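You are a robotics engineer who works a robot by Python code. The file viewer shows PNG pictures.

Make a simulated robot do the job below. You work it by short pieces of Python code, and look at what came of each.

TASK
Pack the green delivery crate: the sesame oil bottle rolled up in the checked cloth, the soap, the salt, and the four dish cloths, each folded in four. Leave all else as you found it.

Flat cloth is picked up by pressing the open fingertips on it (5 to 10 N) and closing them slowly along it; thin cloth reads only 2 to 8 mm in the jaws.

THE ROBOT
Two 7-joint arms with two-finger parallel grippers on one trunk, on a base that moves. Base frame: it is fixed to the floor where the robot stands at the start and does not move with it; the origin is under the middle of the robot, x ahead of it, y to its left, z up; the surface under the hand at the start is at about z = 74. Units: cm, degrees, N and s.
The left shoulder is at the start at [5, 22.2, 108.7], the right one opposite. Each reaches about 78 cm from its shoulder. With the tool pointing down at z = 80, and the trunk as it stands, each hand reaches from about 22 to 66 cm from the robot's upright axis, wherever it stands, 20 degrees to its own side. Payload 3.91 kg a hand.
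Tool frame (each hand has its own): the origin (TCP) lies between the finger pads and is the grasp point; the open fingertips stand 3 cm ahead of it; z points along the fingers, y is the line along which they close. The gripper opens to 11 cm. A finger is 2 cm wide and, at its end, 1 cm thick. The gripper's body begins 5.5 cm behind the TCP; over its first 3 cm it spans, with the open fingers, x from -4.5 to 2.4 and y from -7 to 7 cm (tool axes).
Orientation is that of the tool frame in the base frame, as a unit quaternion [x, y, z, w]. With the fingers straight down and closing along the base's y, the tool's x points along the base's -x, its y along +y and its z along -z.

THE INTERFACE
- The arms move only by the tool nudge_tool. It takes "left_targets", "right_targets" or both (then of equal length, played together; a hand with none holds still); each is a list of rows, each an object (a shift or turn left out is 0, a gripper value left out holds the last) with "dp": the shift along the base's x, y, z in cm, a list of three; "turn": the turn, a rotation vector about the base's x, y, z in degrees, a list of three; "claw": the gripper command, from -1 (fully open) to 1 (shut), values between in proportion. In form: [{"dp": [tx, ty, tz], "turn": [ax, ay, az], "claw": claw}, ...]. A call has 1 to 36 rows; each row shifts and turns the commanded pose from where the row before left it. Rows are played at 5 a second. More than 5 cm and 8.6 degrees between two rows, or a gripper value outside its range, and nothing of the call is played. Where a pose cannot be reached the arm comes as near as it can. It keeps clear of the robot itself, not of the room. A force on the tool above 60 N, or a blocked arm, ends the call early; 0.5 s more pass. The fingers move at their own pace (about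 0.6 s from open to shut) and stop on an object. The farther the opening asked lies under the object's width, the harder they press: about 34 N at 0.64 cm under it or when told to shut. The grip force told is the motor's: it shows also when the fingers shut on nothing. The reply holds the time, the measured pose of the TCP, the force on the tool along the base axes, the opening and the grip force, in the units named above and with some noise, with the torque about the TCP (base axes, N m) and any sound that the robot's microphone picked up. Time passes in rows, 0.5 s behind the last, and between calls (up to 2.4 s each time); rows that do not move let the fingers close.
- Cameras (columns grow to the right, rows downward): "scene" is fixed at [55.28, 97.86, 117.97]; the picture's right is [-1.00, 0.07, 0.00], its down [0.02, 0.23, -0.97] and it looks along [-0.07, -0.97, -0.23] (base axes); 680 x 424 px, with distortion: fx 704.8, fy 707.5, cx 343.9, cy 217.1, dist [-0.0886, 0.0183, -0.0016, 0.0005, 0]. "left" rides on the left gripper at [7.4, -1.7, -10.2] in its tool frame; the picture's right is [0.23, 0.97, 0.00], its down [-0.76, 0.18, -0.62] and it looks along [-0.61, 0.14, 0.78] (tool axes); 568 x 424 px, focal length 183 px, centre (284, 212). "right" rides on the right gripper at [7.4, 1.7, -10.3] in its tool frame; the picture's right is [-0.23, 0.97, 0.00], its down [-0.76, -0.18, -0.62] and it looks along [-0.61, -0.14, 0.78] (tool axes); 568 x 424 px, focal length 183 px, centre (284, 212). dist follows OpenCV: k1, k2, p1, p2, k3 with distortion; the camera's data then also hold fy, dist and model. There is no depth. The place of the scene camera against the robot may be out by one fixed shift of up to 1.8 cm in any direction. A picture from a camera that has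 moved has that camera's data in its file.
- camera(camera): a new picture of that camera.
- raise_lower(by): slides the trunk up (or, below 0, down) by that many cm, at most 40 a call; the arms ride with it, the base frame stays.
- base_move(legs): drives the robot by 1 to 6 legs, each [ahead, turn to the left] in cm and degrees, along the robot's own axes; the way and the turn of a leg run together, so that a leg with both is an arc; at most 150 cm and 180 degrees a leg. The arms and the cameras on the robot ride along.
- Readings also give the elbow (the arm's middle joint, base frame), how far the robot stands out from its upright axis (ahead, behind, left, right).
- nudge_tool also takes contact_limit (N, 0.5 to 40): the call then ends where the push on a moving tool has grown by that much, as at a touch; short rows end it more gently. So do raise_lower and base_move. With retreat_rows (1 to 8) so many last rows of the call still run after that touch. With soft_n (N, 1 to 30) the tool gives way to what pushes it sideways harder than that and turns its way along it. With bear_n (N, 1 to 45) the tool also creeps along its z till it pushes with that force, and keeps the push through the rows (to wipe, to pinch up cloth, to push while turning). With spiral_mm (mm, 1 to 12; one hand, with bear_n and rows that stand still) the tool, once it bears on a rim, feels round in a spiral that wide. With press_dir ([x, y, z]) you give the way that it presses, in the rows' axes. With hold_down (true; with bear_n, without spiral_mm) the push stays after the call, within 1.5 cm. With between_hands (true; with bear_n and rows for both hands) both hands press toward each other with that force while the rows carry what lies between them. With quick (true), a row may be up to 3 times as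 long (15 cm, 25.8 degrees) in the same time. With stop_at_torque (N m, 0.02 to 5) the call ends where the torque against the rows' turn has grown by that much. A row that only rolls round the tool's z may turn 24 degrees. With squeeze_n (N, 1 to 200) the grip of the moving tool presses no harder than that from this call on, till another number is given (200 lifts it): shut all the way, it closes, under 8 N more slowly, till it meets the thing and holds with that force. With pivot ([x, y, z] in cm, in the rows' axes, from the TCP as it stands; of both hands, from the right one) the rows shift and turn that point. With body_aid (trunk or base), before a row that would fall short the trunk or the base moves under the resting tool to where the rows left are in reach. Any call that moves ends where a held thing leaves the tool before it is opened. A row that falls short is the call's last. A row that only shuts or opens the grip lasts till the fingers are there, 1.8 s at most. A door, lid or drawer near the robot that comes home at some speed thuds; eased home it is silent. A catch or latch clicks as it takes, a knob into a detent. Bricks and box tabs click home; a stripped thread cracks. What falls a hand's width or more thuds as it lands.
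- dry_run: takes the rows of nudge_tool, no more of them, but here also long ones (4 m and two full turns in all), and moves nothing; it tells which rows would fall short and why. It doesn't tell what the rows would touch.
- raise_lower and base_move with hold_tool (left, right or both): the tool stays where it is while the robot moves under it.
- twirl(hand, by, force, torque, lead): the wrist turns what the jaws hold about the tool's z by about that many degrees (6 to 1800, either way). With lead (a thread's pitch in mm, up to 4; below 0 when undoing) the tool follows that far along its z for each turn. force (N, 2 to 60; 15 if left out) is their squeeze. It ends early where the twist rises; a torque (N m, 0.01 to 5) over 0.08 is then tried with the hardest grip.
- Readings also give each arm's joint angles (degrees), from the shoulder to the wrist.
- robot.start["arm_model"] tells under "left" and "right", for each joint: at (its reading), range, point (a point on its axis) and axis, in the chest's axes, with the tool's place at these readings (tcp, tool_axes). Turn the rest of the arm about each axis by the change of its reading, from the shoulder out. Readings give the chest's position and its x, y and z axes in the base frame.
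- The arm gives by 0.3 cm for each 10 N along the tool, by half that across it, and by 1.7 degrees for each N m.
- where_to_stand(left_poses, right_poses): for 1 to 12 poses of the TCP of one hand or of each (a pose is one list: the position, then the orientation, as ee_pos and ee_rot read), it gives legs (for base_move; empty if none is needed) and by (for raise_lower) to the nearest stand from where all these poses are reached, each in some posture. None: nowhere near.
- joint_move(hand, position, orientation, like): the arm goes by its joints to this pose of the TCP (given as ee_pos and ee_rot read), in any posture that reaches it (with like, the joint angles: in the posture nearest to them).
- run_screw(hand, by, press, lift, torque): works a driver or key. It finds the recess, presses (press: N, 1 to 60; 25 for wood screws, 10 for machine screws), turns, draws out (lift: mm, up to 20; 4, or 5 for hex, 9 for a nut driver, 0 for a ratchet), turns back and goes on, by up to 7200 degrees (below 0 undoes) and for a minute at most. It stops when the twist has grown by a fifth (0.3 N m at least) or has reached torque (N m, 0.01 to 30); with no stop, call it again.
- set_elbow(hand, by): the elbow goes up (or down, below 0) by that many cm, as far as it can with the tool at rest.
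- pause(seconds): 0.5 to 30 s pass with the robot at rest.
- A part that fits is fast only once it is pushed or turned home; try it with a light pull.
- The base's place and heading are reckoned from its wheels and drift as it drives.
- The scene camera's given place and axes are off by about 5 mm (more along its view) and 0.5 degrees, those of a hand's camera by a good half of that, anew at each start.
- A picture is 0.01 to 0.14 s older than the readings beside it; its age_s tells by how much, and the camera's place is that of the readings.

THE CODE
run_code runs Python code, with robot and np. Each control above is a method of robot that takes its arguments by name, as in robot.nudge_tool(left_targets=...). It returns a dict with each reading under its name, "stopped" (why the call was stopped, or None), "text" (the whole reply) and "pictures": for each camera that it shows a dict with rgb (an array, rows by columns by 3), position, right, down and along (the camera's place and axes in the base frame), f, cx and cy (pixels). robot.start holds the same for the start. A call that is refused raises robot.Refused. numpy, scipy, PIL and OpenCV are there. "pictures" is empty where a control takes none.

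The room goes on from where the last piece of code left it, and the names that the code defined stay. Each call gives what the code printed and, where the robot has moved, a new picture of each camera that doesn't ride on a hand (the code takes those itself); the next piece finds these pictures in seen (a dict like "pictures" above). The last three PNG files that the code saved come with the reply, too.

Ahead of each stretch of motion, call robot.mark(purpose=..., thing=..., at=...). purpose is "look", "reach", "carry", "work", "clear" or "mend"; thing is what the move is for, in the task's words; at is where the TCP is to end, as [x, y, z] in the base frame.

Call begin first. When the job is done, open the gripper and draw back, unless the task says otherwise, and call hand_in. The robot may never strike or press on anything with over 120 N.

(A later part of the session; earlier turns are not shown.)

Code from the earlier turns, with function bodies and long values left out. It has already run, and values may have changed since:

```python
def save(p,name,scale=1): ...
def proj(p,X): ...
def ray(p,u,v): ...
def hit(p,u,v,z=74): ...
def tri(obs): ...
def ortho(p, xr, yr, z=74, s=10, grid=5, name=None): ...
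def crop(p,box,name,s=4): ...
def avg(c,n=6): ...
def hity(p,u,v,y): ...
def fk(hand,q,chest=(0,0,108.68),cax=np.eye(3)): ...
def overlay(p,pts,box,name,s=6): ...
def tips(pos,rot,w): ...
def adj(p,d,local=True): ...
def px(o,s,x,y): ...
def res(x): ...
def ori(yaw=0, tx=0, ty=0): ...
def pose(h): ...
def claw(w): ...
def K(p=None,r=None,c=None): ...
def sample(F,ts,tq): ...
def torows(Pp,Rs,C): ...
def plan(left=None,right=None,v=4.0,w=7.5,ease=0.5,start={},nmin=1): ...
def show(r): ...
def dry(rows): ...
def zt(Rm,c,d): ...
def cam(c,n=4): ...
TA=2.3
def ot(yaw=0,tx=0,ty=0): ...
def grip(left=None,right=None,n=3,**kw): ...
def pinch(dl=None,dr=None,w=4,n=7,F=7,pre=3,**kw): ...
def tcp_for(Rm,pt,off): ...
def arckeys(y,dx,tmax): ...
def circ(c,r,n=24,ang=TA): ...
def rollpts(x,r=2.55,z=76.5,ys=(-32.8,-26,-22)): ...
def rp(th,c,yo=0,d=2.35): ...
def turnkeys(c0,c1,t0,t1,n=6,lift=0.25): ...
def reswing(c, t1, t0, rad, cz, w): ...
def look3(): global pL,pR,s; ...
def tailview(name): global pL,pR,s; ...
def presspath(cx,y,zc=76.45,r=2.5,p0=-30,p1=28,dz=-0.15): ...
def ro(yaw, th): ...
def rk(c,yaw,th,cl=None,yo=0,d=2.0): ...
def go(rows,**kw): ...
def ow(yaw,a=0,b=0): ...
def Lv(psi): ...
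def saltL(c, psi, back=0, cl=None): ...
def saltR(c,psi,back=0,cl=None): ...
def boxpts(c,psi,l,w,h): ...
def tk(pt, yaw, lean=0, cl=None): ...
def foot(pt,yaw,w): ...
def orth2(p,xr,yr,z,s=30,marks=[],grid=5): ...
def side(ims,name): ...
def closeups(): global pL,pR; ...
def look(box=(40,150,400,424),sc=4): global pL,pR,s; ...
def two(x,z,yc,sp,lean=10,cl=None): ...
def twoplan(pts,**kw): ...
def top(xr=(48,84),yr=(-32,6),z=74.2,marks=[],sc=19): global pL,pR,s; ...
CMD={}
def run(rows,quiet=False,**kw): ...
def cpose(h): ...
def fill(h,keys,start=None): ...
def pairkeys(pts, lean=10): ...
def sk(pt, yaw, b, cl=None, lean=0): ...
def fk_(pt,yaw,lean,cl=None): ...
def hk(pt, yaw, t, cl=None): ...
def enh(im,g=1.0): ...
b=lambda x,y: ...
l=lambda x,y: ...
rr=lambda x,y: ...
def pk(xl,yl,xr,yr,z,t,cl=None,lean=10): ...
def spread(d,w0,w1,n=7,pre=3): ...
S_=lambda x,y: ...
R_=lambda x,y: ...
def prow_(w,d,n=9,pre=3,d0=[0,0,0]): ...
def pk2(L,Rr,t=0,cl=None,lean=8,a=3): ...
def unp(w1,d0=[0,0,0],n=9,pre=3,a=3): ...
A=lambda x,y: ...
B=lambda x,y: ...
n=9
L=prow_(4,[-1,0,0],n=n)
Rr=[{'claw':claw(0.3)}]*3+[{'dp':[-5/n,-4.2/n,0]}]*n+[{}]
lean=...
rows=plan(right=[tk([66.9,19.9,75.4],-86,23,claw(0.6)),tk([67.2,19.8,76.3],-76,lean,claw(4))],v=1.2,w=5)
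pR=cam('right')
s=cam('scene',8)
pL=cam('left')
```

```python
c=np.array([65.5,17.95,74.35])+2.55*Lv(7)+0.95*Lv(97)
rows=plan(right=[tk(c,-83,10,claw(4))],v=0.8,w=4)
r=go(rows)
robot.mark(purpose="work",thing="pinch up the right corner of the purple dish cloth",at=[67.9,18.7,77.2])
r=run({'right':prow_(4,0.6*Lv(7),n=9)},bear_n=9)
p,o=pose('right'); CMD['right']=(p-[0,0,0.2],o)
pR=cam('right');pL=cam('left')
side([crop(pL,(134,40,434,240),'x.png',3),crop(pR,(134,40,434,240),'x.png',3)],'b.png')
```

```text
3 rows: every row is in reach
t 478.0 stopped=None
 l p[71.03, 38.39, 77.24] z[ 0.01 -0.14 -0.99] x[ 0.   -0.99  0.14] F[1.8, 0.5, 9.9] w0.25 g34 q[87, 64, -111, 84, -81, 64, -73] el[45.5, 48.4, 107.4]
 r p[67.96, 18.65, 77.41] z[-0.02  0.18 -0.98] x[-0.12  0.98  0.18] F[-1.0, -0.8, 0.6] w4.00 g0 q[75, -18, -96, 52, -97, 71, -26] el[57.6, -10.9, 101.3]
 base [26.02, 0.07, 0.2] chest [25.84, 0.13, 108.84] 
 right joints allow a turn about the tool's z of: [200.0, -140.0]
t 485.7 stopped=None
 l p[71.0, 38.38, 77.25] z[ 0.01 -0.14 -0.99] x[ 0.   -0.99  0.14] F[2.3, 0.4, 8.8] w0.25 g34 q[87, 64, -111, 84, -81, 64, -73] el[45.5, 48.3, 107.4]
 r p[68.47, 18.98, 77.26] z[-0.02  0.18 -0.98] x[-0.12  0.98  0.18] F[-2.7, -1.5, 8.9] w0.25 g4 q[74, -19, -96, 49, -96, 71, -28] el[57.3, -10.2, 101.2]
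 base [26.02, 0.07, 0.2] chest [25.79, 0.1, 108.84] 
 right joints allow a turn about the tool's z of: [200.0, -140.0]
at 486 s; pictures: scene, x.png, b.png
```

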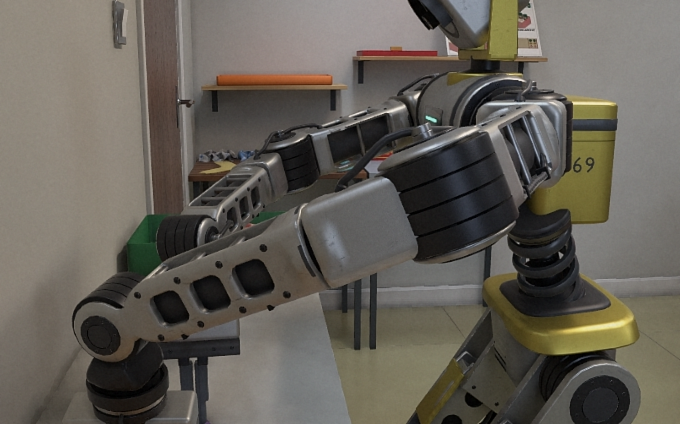

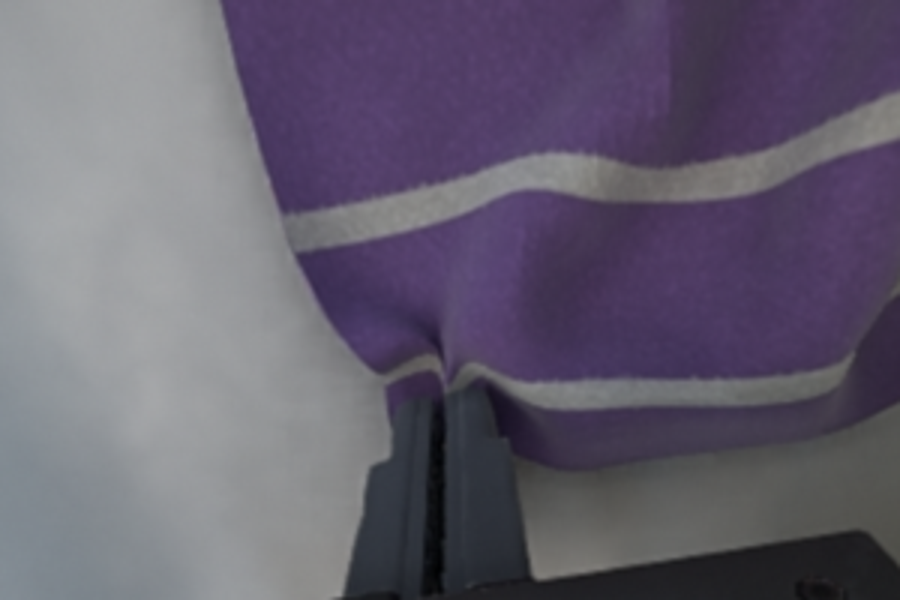

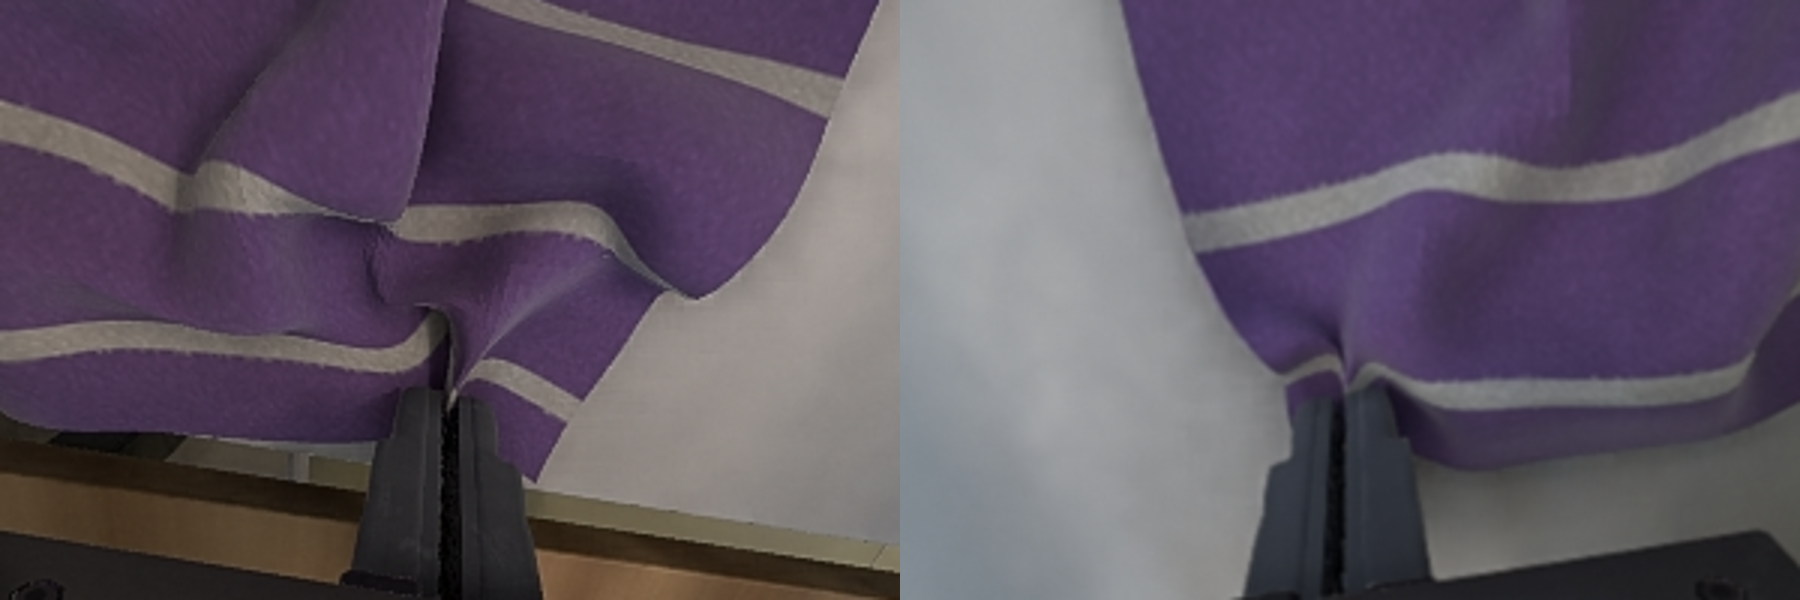

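```python
print(r['text'])
r=robot.pause(seconds=0.5)
print(r['right_grip_width'],r['right_grip_force'] if 'right_grip_force' in r else [k for k in r if 'grip' in k])
```

```text
time_s: 485.7
left_ee_pos: [71.0, 38.38, 77.25]
left_ee_rot: [0.707, -0.704, 0.051, 0.046]
left_contact_force: [2.3, 0.4, 8.8]
left_moment: [0.12, -0.06, 0.0]
left_grip_width: 0.25
left_finger_force: 34.2
left_joint angles: [87.3, 63.7, -111.1, 84.3, -80.7, 63.6, -72.9]
left_elbow: [45.5, 48.3, 107.4]
right_ee_pos: [68.47, 18.98, 77.26]
right_ee_rot: [0.659, 0.747, 0.061, -0.065]
right_contact_force: [-2.7, -1.5, 8.9]
right_moment: [-0.01, 0.01, -0.36]
right_grip_width: 0.25
right_finger_force: 4.4
right_joint angles: [74.3, -19.2, -95.6, 48.8, -96.4, 71.0, -28.4]
right_elbow: [57.3, -10.2, 101.2]
right joints allow a turn about the tool's z of: [200.0, -140.0]
trunk travel left (down, up): [-33.0, 15.2]
robot x, y, heading: [26.02, 0.07, 0.2]
stands out: [51.0, 29.0, 54.0, 29.0]
chest position: [25.79, 0.1, 108.84]
chest axes: [[1.0, 0.0051, 0.0013], [-0.0051, 1.0, 0.0009], [-0.0013, -0.0009, 1.0]]
0.25 ['left_grip_width', 'right_grip_width']
at 486 s; pictures: scene
```

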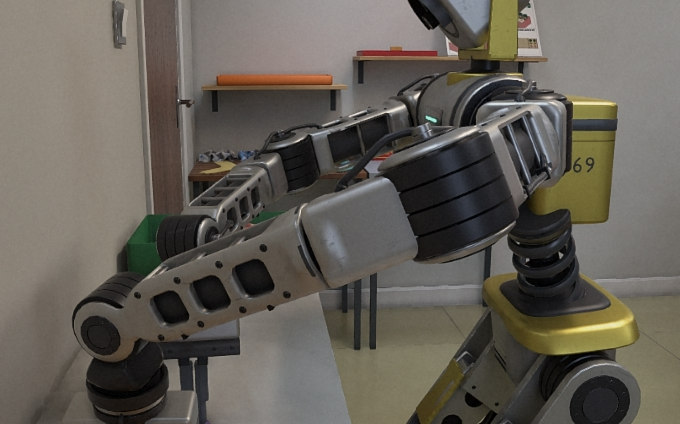

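```python
cm=dict(CMD)
r=run({'right':[{'claw':1},{'claw':1}]})
CMD.update(cm)
print(r['right_finger_force'],r['right_grip_width'])
```

```text
t 486.7 stopped=None
 l p[71.0, 38.38, 77.25] z[ 0.01 -0.14 -0.99] x[ 0.   -0.99  0.14] F[2.3, 0.6, 8.8] w0.25 g34 q[87, 64, -111, 84, -81, 64, -73] el[45.5, 48.3, 107.4]
 r p[68.47, 18.98, 77.26] z[-0.02  0.18 -0.98] x[-0.12  0.98  0.18] F[-2.7, -1.5, 8.9] w0.25 g5 q[74, -19, -96, 49, -96, 71, -28] el[57.3, -10.2, 101.2]
 base [26.02, 0.07, 0.2] chest [25.79, 0.1, 108.84] 
 right joints allow a turn about the tool's z of: [200.0, -140.0]
4.6 0.25
at 487 s; pictures: scene
```

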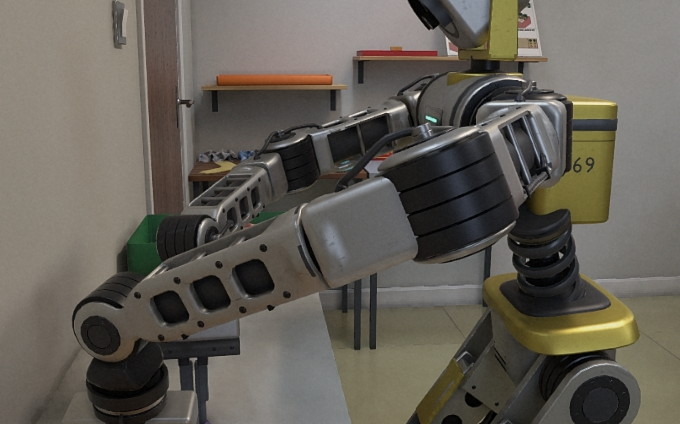

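```python
cm=dict(CMD)
r=run({'right':[{'claw':claw(0.55)},{'claw':1},{'claw':1}]})
CMD.update(cm)
print(r['right_finger_force'],r['right_grip_width'])
pR=cam('right');crop(pR,(184,80,384,220),'a.png',4)
```

```text
t 488.6 stopped=None
 l p[71.01, 38.38, 77.25] z[ 0.01 -0.14 -0.99] x[ 0.   -0.99  0.14] F[1.7, 0.5, 9.5] w0.25 g34 q[87, 64, -111, 84, -81, 64, -73] el[45.5, 48.4, 107.4]
 r p[68.55, 18.95, 77.28] z[-0.02  0.18 -0.98] x[-0.12  0.98  0.18] F[-0.4, -3.2, 2.3] w0.14 g34 q[74, -19, -96, 49, -96, 71, -28] el[57.4, -10.3, 101.3]
 base [26.02, 0.07, 0.2] chest [25.84, 0.12, 108.84] 
 right joints allow a turn about the tool's z of: [200.0, -140.0]
34.3 0.14
at 489 s; pictures: scene, a.png
```

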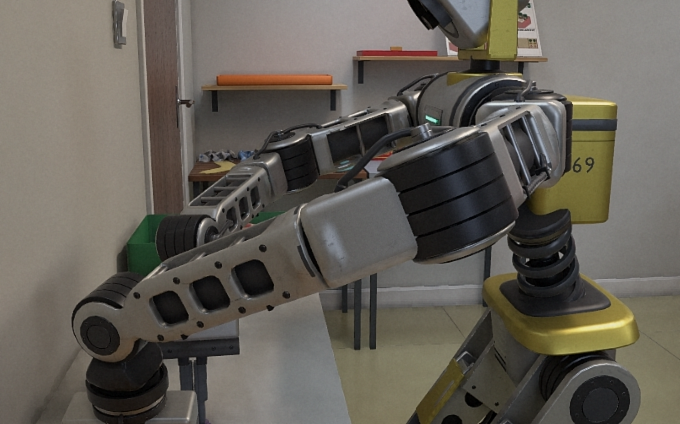

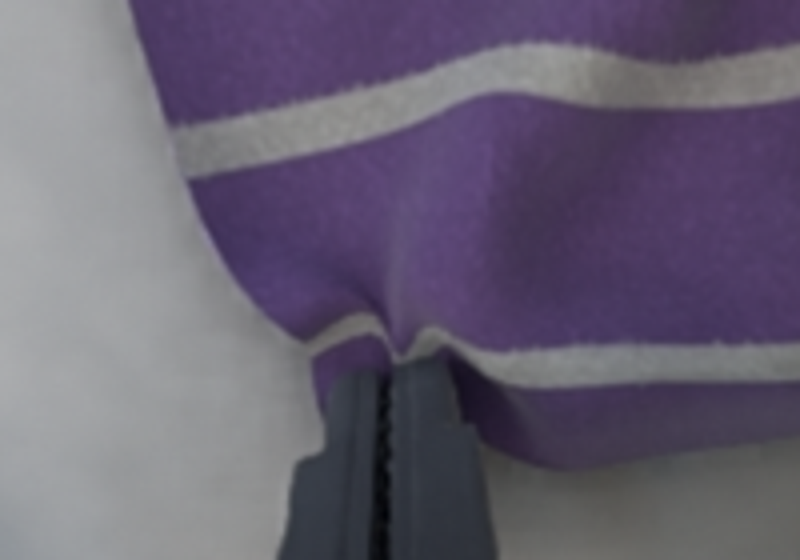

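```python
robot.mark(purpose="carry",thing="purple dish cloth to the free part of the table, hanging open",at=[57.3,-13,101])
def two2(x,z,yc,sp,dl=(0,0,0),lean=10,cl=None):
    c=np.array([x,yc,z]); e=Lv(90+TA)*sp/2
    return tk(c+e+np.array(dl,float),90+TA,lean,cl),tk(c-e,-90+TA,lean,cl)
kl=[tk([69.5,37.6,78],90,9,1),tk([64,33,87],90,10,1)];kr=[tk([67.2,17.8,79],-84,11,1),tk([63.5,11.9,89],-87,10,1)]
for p in [(59.5,96.5,10,21.5,(0,0,-2.5)),(57.3,98.3,-13,21.7,(0,0,-2.6))]:
    a,b=two2(*p,cl=1); kl.append(a);kr.append(b)
rows=plan(left=kl,right=kr,v=[1.5,2.5,3,3])
r=go(rows)
look((120,120,380,400),4)
```

```text
23 rows: every row is in reach
t 489.6 stopped=stopped in row 4 (right hand): the held thing left the tool; the commanded pose is now the measured one
 l p[69.92, 38.25, 79.16] z[ 0.   -0.15 -0.99] x[-0.   -0.99  0.15] F[0.4, -1.0, -0.1] w0.25 g33 q[90, 67, -110, 89, -81, 66, -72] el[44.1, 49.1, 108.1]
 r p[67.9, 17.89, 79.96] z[-0.02  0.19 -0.98] x[-0.1   0.98  0.19] F[-1.0, -1.1, -0.1] w0.00 g27 q[77, -14, -94, 59, -96, 73, -23] el[58.6, -12.6, 102.5]
 base [26.02, 0.06, 0.2] chest [25.89, 0.15, 108.83] 
 left joints allow a turn about the tool's z of: [100.0, -240.0] | right joints allow a turn about the tool's z of: [200.0, -150.0] | stopped in row 4 (right hand): the held thing left the tool; the commanded pose is now the measured one
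at 490 s; pictures: scene, a.png, b.png, c.png
```

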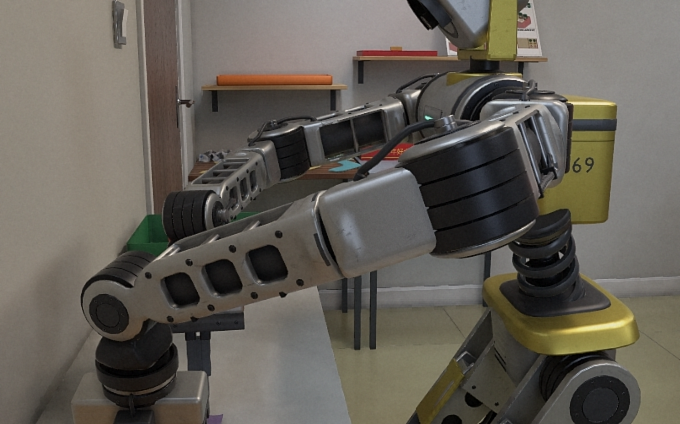

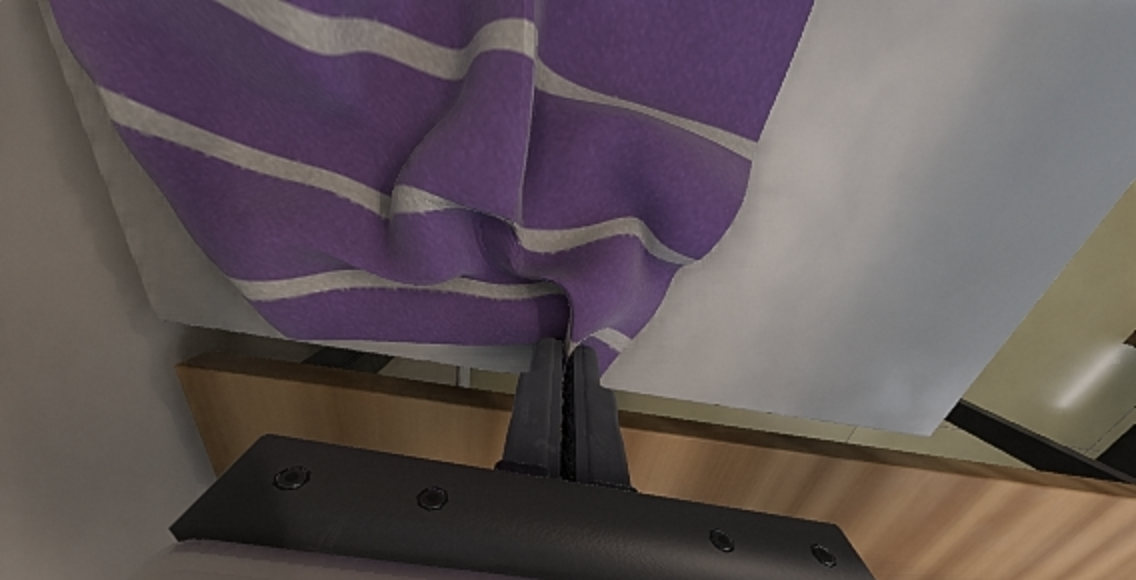

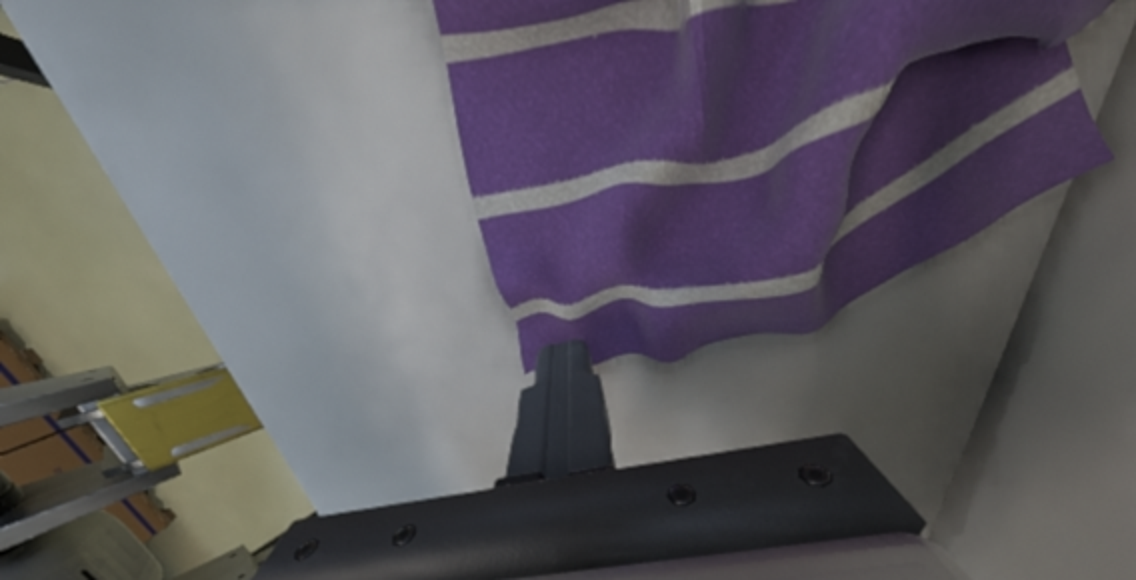

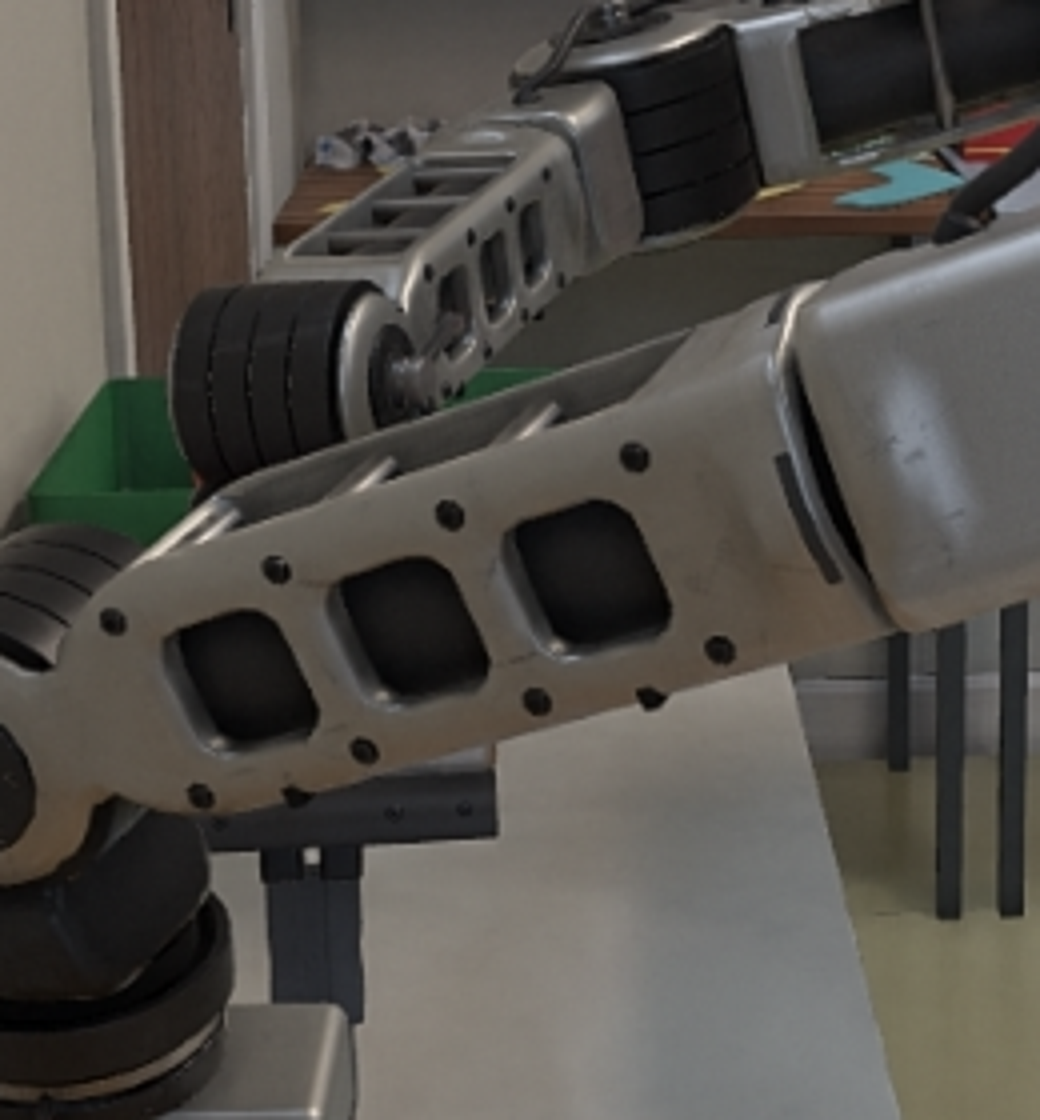

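```python
s=cam('scene',8);pR=cam('right',8)
side([orth2(pR,(60,78),(13,28),74.2,50),crop(s,(150,370,280,424),'x.png',6)],'a.png')
print(hit(pR,526/2,373/2,74.2))
```

```text
[65.50703774 17.23331329 74.2       ]
at 490 s; pictures: x.png, a.png
```

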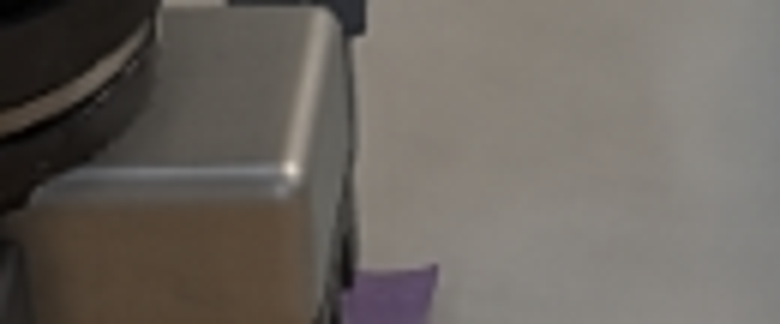

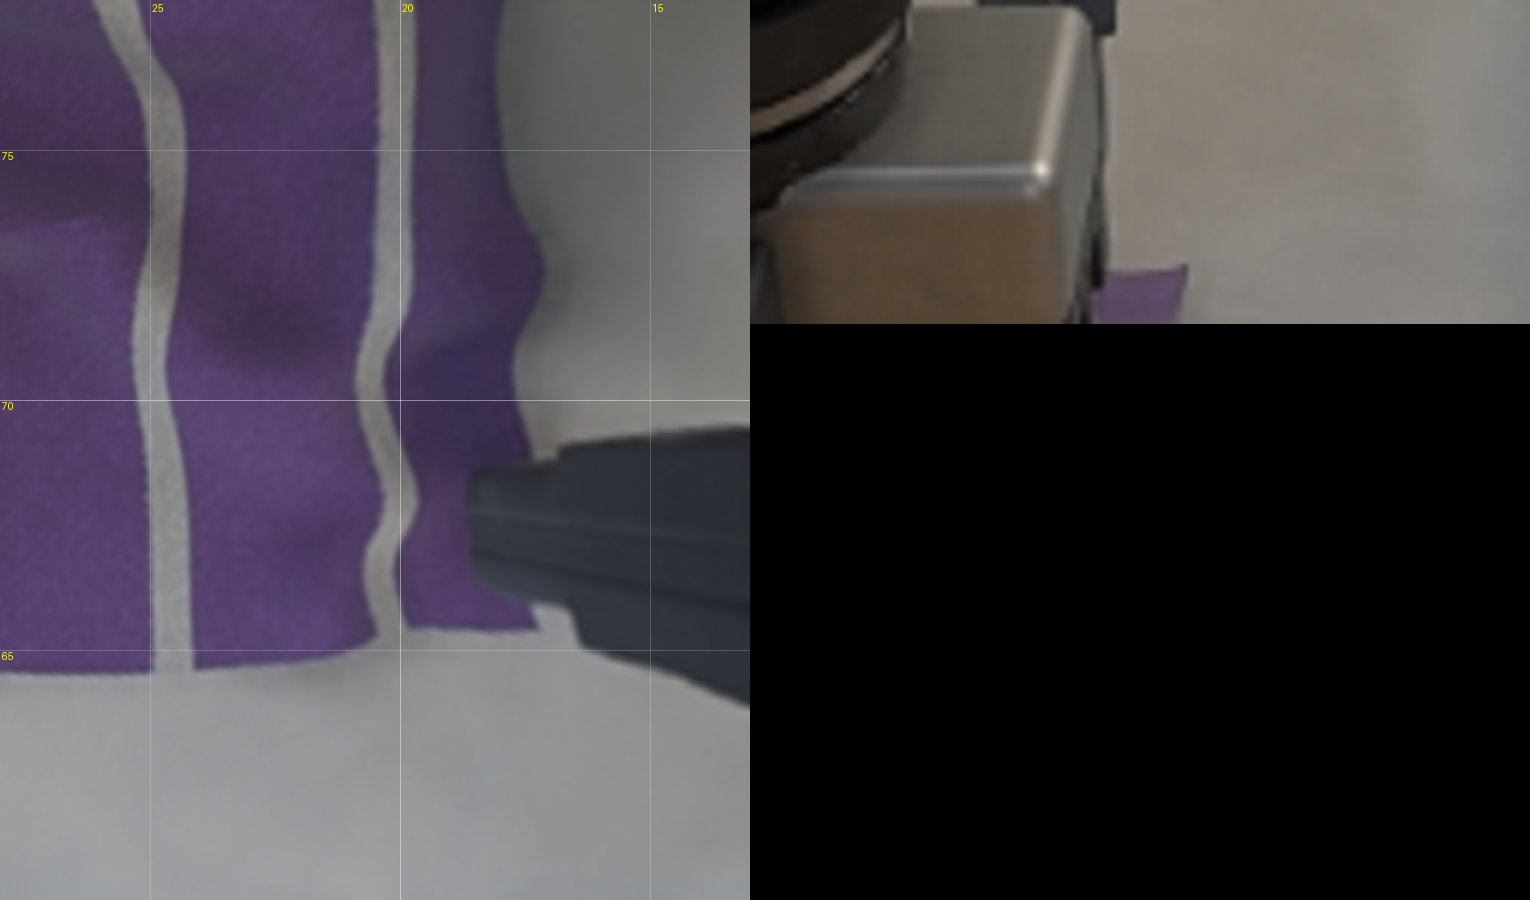

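```python
robot.mark(purpose="mend",thing="pinch the right corner of the purple dish cloth again after it slipped",at=[67,17.8,77.2])
w=4.7
c=np.array([65.45,17.25,74.35])+(w/2+0.55)*Lv(4)+0.85*Lv(94)
rows=plan(right=[tk(c+[-0.1,0,2.0],-85,9,claw(w)),tk(c,-86,8,claw(w))],v=[0.35,1.0],w=4)
r=go(rows)
ws=np.linspace(w,0.9,8)[1:]
Rr=[{'claw':claw(w)}]*3+[{'dp':(-0.22*Lv(4)).tolist(),'claw':claw(x)} for x in ws]+[{'dp':(-0.2*Lv(4)).tolist(),'claw':1},{'claw':1}]
r=run({'right':Rr},bear_n=9)
p,o=pose('right'); CMD['right']=(p-[0,0,0.2],o)
pR=cam('right');crop(pR,(184,80,384,220),'a.png',4)
```

```text
5 rows: every row is in reach
t 491.9 stopped=None
 l p[69.93, 38.27, 79.16] z[-0.   -0.15 -0.99] x[-0.   -0.99  0.15] F[0.6, -0.8, -0.6] w0.25 g34 q[90, 67, -110, 88, -81, 66, -72] el[44.1, 49.1, 108.1]
 r p[68.3, 17.84, 77.58] z[-0.01  0.14 -0.99] x[-0.07  0.99  0.14] F[-0.3, -0.4, 1.1] w4.72 g0 q[76, -18, -96, 52, -97, 73, -23] el[57.8, -11.1, 101.7]
 base [26.02, 0.07, 0.2] chest [25.9, 0.18, 108.84] 
 right joints allow a turn about the tool's z of: [200.0, -150.0]
t 494.5 stopped=None
 l p[69.91, 38.26, 79.18] z[-0.   -0.15 -0.99] x[-0.   -0.99  0.15] F[0.5, -0.4, -1.0] w0.25 g34 q[90, 67, -110, 88, -81, 66, -72] el[44.1, 49.1, 108.1]
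 r p[66.66, 17.89, 77.23] z[-0.01  0.15 -0.99] x[-0.07  0.99  0.15] F[2.0, 0.0, 9.6] w0.29 g16 q[75, -16, -97, 58, -98, 72, -19] el[58.0, -11.8, 101.4]
 base [26.02, 0.07, 0.2] chest [25.87, 0.16, 108.84] 
 right joints allow a turn about the tool's z of: [190.0, -150.0]
at 495 s; pictures: scene, a.png
```

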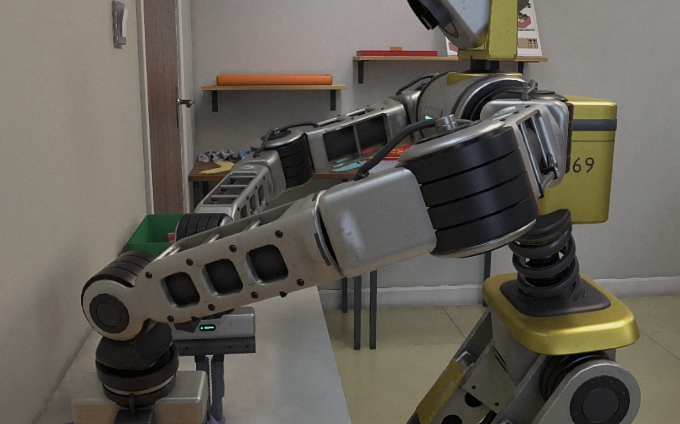

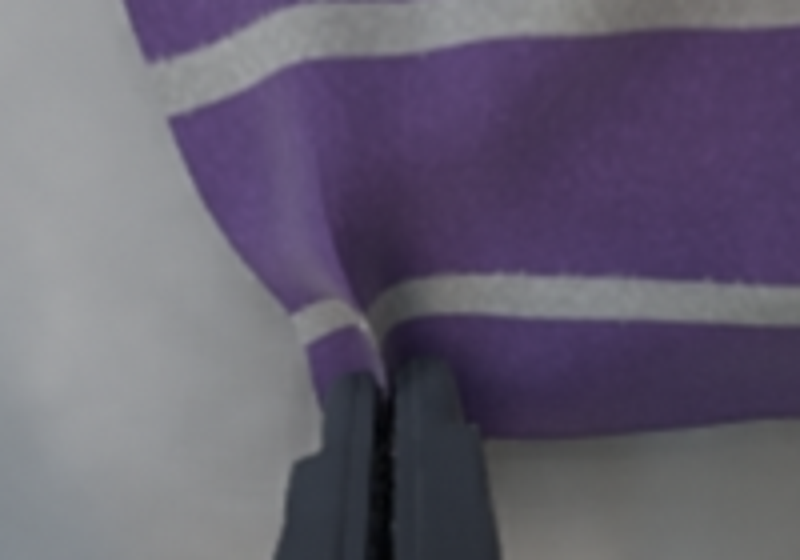

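```python
robot.mark(purpose="carry",thing="purple dish cloth to the free part of the table, hanging open",at=[57.3,-13,101])
kl=[tk([68.5,37.4,78.5],90,9,1),tk([63.5,33,87],90,10,1)];kr=[tk([66,17.8,79],-86,9,1),tk([63.2,11.9,89],-87,10,1)]
for p in [(59.5,96.5,10,21.5,(0,0,-2.5)),(57.3,98.3,-13,21.7,(0,0,-2.6))]:
    a,b=two2(*p,cl=1); kl.append(a);kr.append(b)
rows=plan(left=kl,right=kr,v=[1.5,2.5,3,3])
r=go(rows)
look((120,120,380,400),4)
```

```text
23 rows: every row is in reach
t 499.6 stopped=None
 l p[56.84, -1.65, 98.81] z[ 0.   -0.18 -0.98] x[ 0.04 -0.98  0.18] F[0.0, -0.8, -1.3] w0.25 g34 q[112, 19, -94, 116, -70, 74, 7] el[57.4, 30.5, 119.6]
 r p[57.63, -24.43, 101.17] z[-0.01  0.17 -0.99] x[-0.04  0.99  0.17] F[-0.6, 0.1, 0.5] w0.25 g16 q[90, 72, -65, 127, -68, 102, -32] el[42.2, -49.6, 109.7]
 base [26.02, 0.07, 0.2] chest [25.9, 0.19, 108.8] 
 left joints allow a turn about the tool's z of: [180.0, -230.0] | right joints allow a turn about the tool's z of: [200.0, -140.0]
at 500 s; pictures: scene, a.png, b.png, c.png
```

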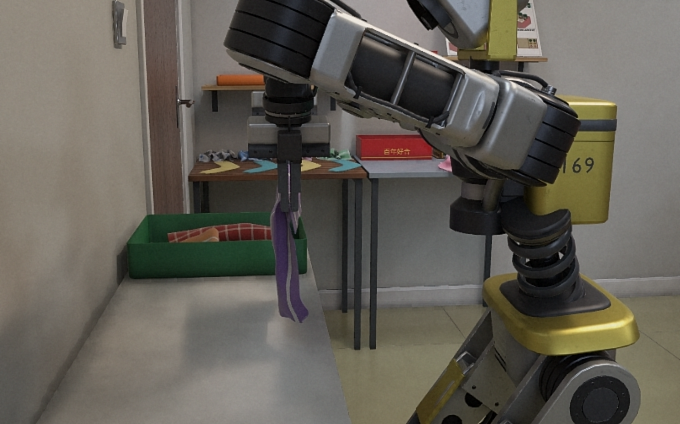

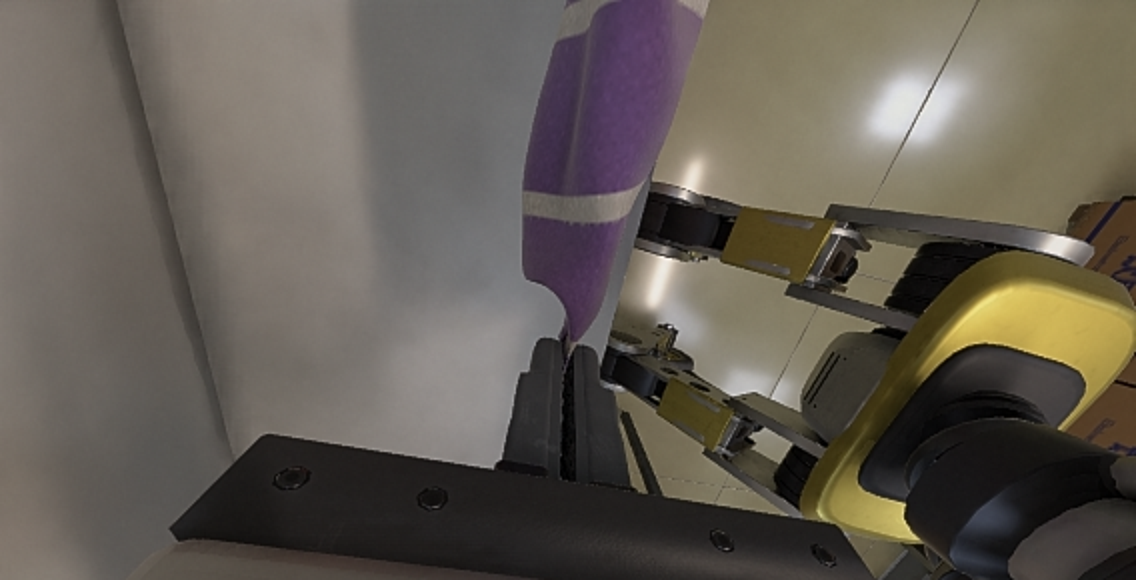

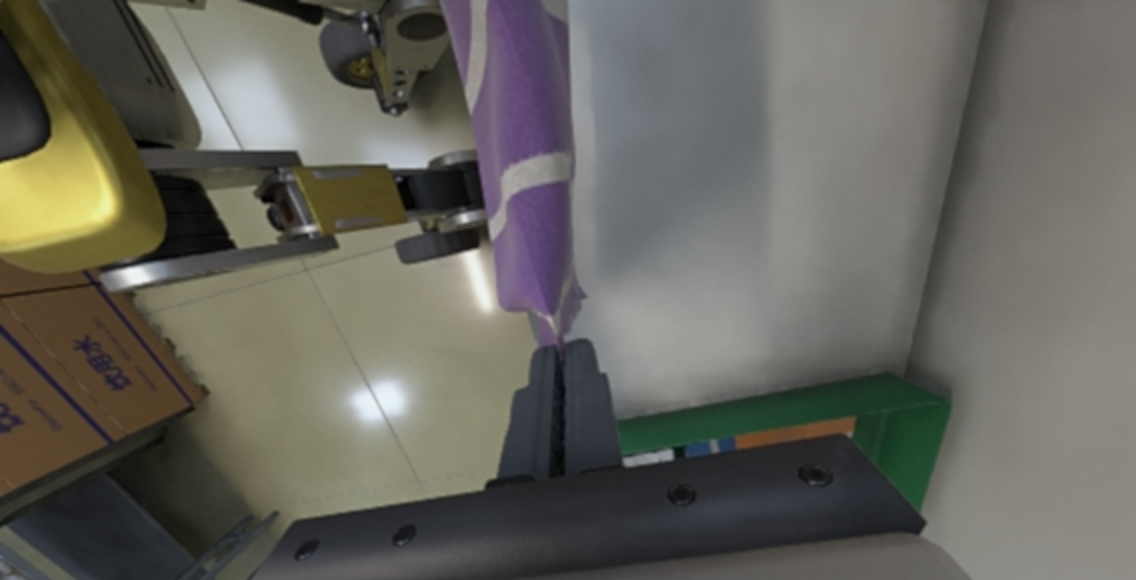

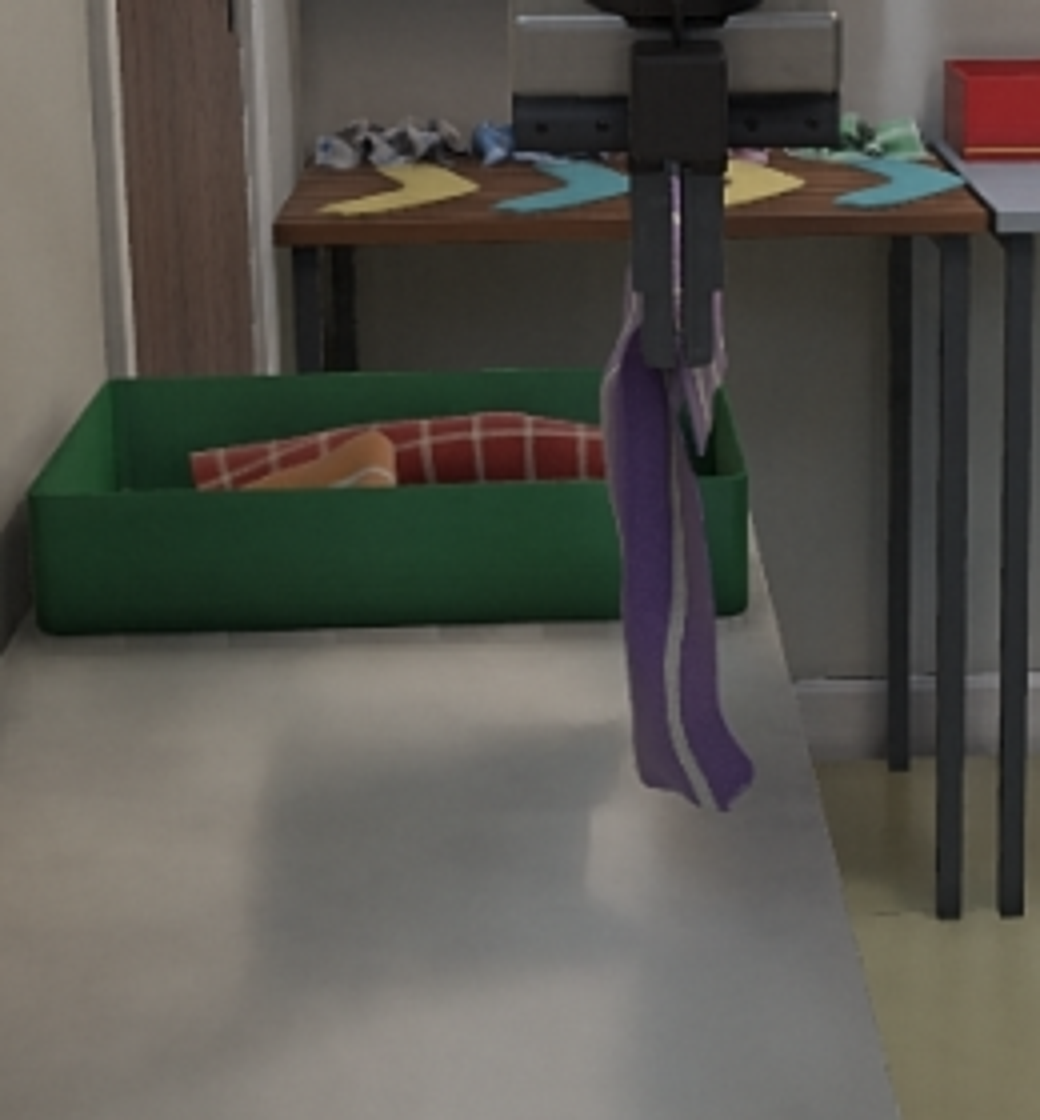

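```python
for (u,v),y in [((645,785),-1),((725,810),-3),((755,775),-7),((703,455),-1.2),((680,367),-1.2)]:
    print(np.round(hity(s,*px((120,120),4,u,v),y),1))
crop(s,(250,180,330,335),'a.png',7)
```

```text
[58.3 -1.  80.1]
[55.3 -3.  78.3]
[54.1 -7.  78.1]
[56.  -1.2 92.4]
[56.7 -1.2 95.6]
at 500 s; pictures: a.png
```

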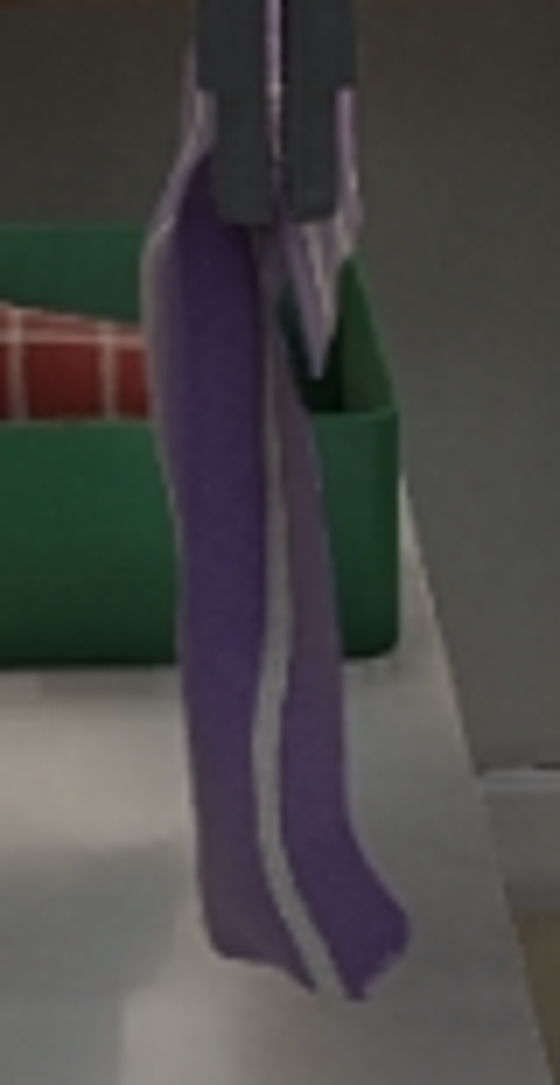

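```python
robot.mark(purpose="work",thing="lay the purple dish cloth out flat",at=[79,-13,80])
P=[(57.8,95.2,(0,0,-3)),(59.9,92.8,(-0.5,0,-2.9)),(64,89.4,(-1.5,0,-2.4)),(69.3,85.3,(-2.4,0,-1.6)),(74,81.8,(-3,-0.1,-0.8)),(77.5,79.1,(-3.2,-0.1,-0.2)),(80,77.2,(-3.3,-0.1,0.3))]
ks=[two2(x,z,-13,21.9,dl,cl=1) for x,z,dl in P]
rows=plan(left=[k[0] for k in ks],right=[k[1] for k in ks],v=2.2)
r=go(rows)
top((52,86),(-30,4),74.2,sc=22)
```

```text
16 rows: every row is in reach
t 504.1 stopped=None
 l p[76.23, -1.69, 80.54] z[ 0.01 -0.17 -0.99] x[ 0.04 -0.98  0.17] F[-0.7, -0.8, -0.5] w0.25 g34 q[88, 8, -106, 68, -81, 65, -29] el[60.5, 24.6, 107.0]
 r p[80.47, -24.48, 80.29] z[-0.01  0.18 -0.98] x[-0.04  0.98  0.18] F[-1.0, 1.5, 1.4] w0.25 g16 q[73, 40, -80, 68, -92, 80, -66] el[54.3, -39.4, 102.1]
 base [26.02, 0.07, 0.2] chest [25.9, 0.18, 108.74] 
 left joints allow a turn about the tool's z of: [140.0, -220.0] | right joints allow a turn about the tool's z of: [230.0, -100.0]
at 504 s; pictures: scene, a.png, c.png
```

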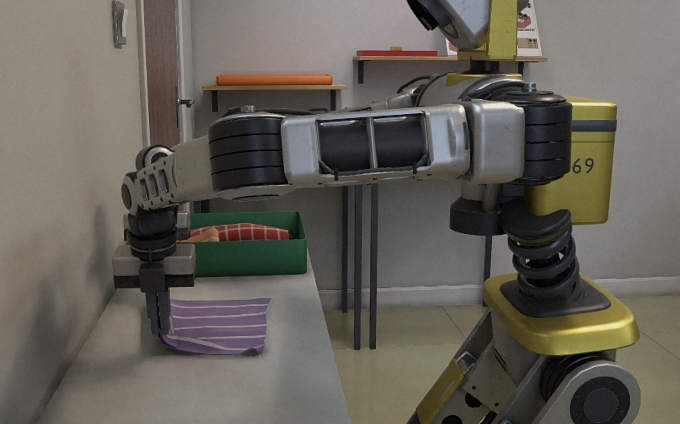

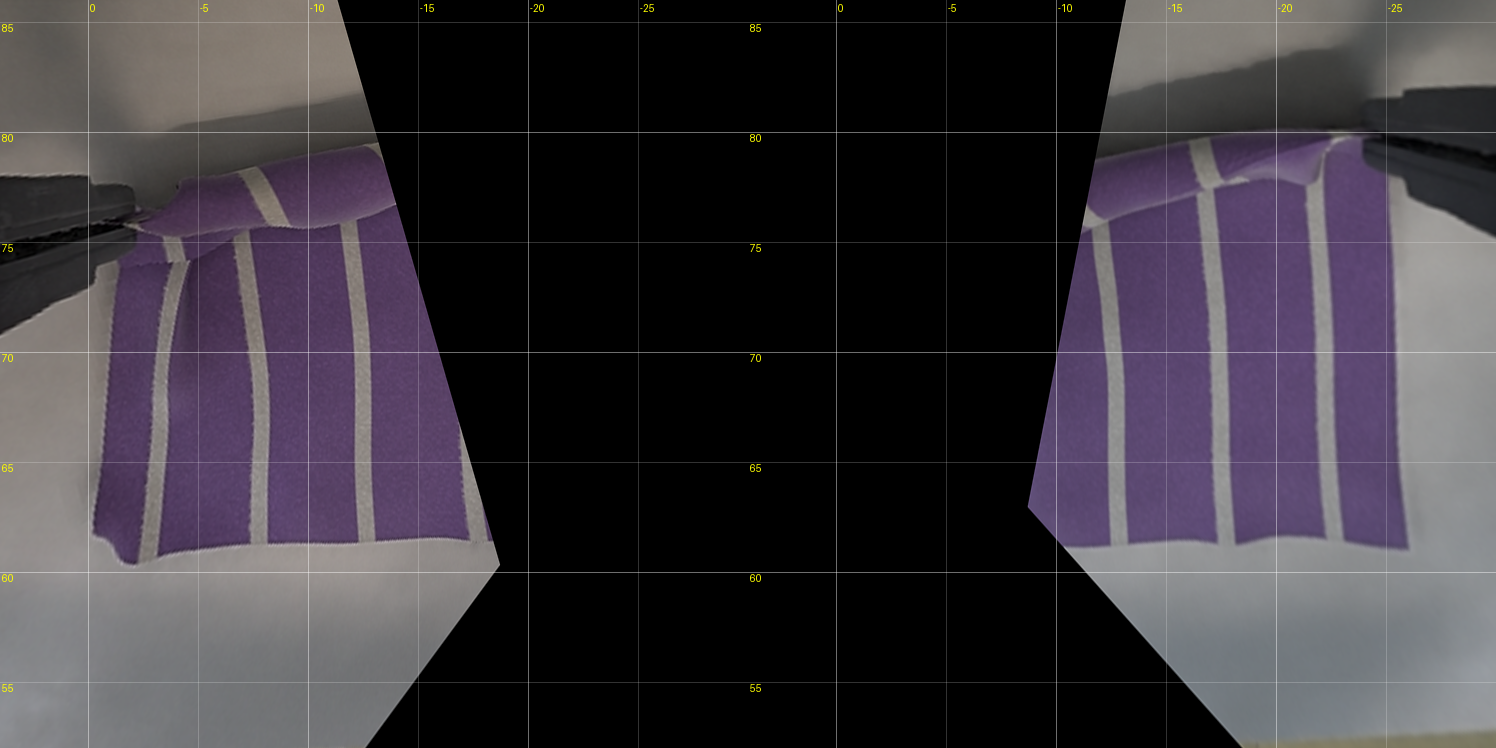

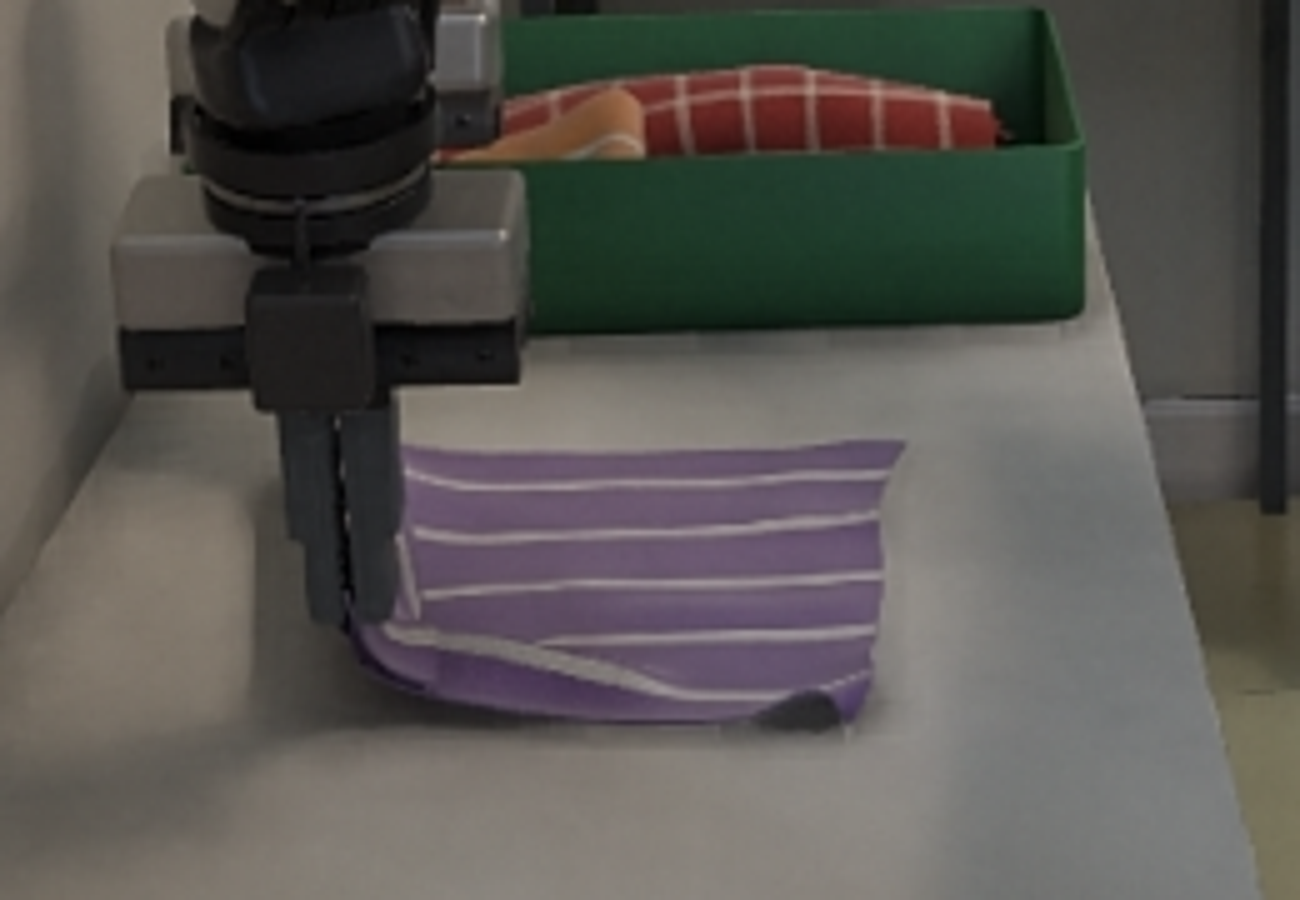

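```python
pL=cam('left',8);s=cam('scene',8)
u,v=proj(pL,[61.5,-1,74.3]);print(u,v)
side([crop(pL,(int(u)-60,int(v)-60,int(u)+40,int(v)+30),'x.png',8),crop(s,(230,330,280,365),'x.png',16)],'a.png')
closeups_=side([crop(pL,(184,40,424,240),'x.png',4),crop(pR,(144,40,384,240),'x.png',4)],'b.png')
for X in ([61.5,-0.3,74.2],[62.5,-0.3,75.2],[60.4,-2,74.2],[64.5,-0.4,74.2]): print(X,(proj(s,X)-[230,330]+.5)*16)
```

```text
406.5483952233653 213.37717331061575
[61.5, -0.3, 74.2] [479.90583195 415.44677429]
[62.5, -0.3, 75.2] [367.58090145 316.90453139]
[60.4, -2, 74.2] [605.72211241 337.92848364]
[64.5, -0.4, 74.2] [153.6630715 418.1235967]
at 504 s; pictures: a.png, x.png, b.png
```

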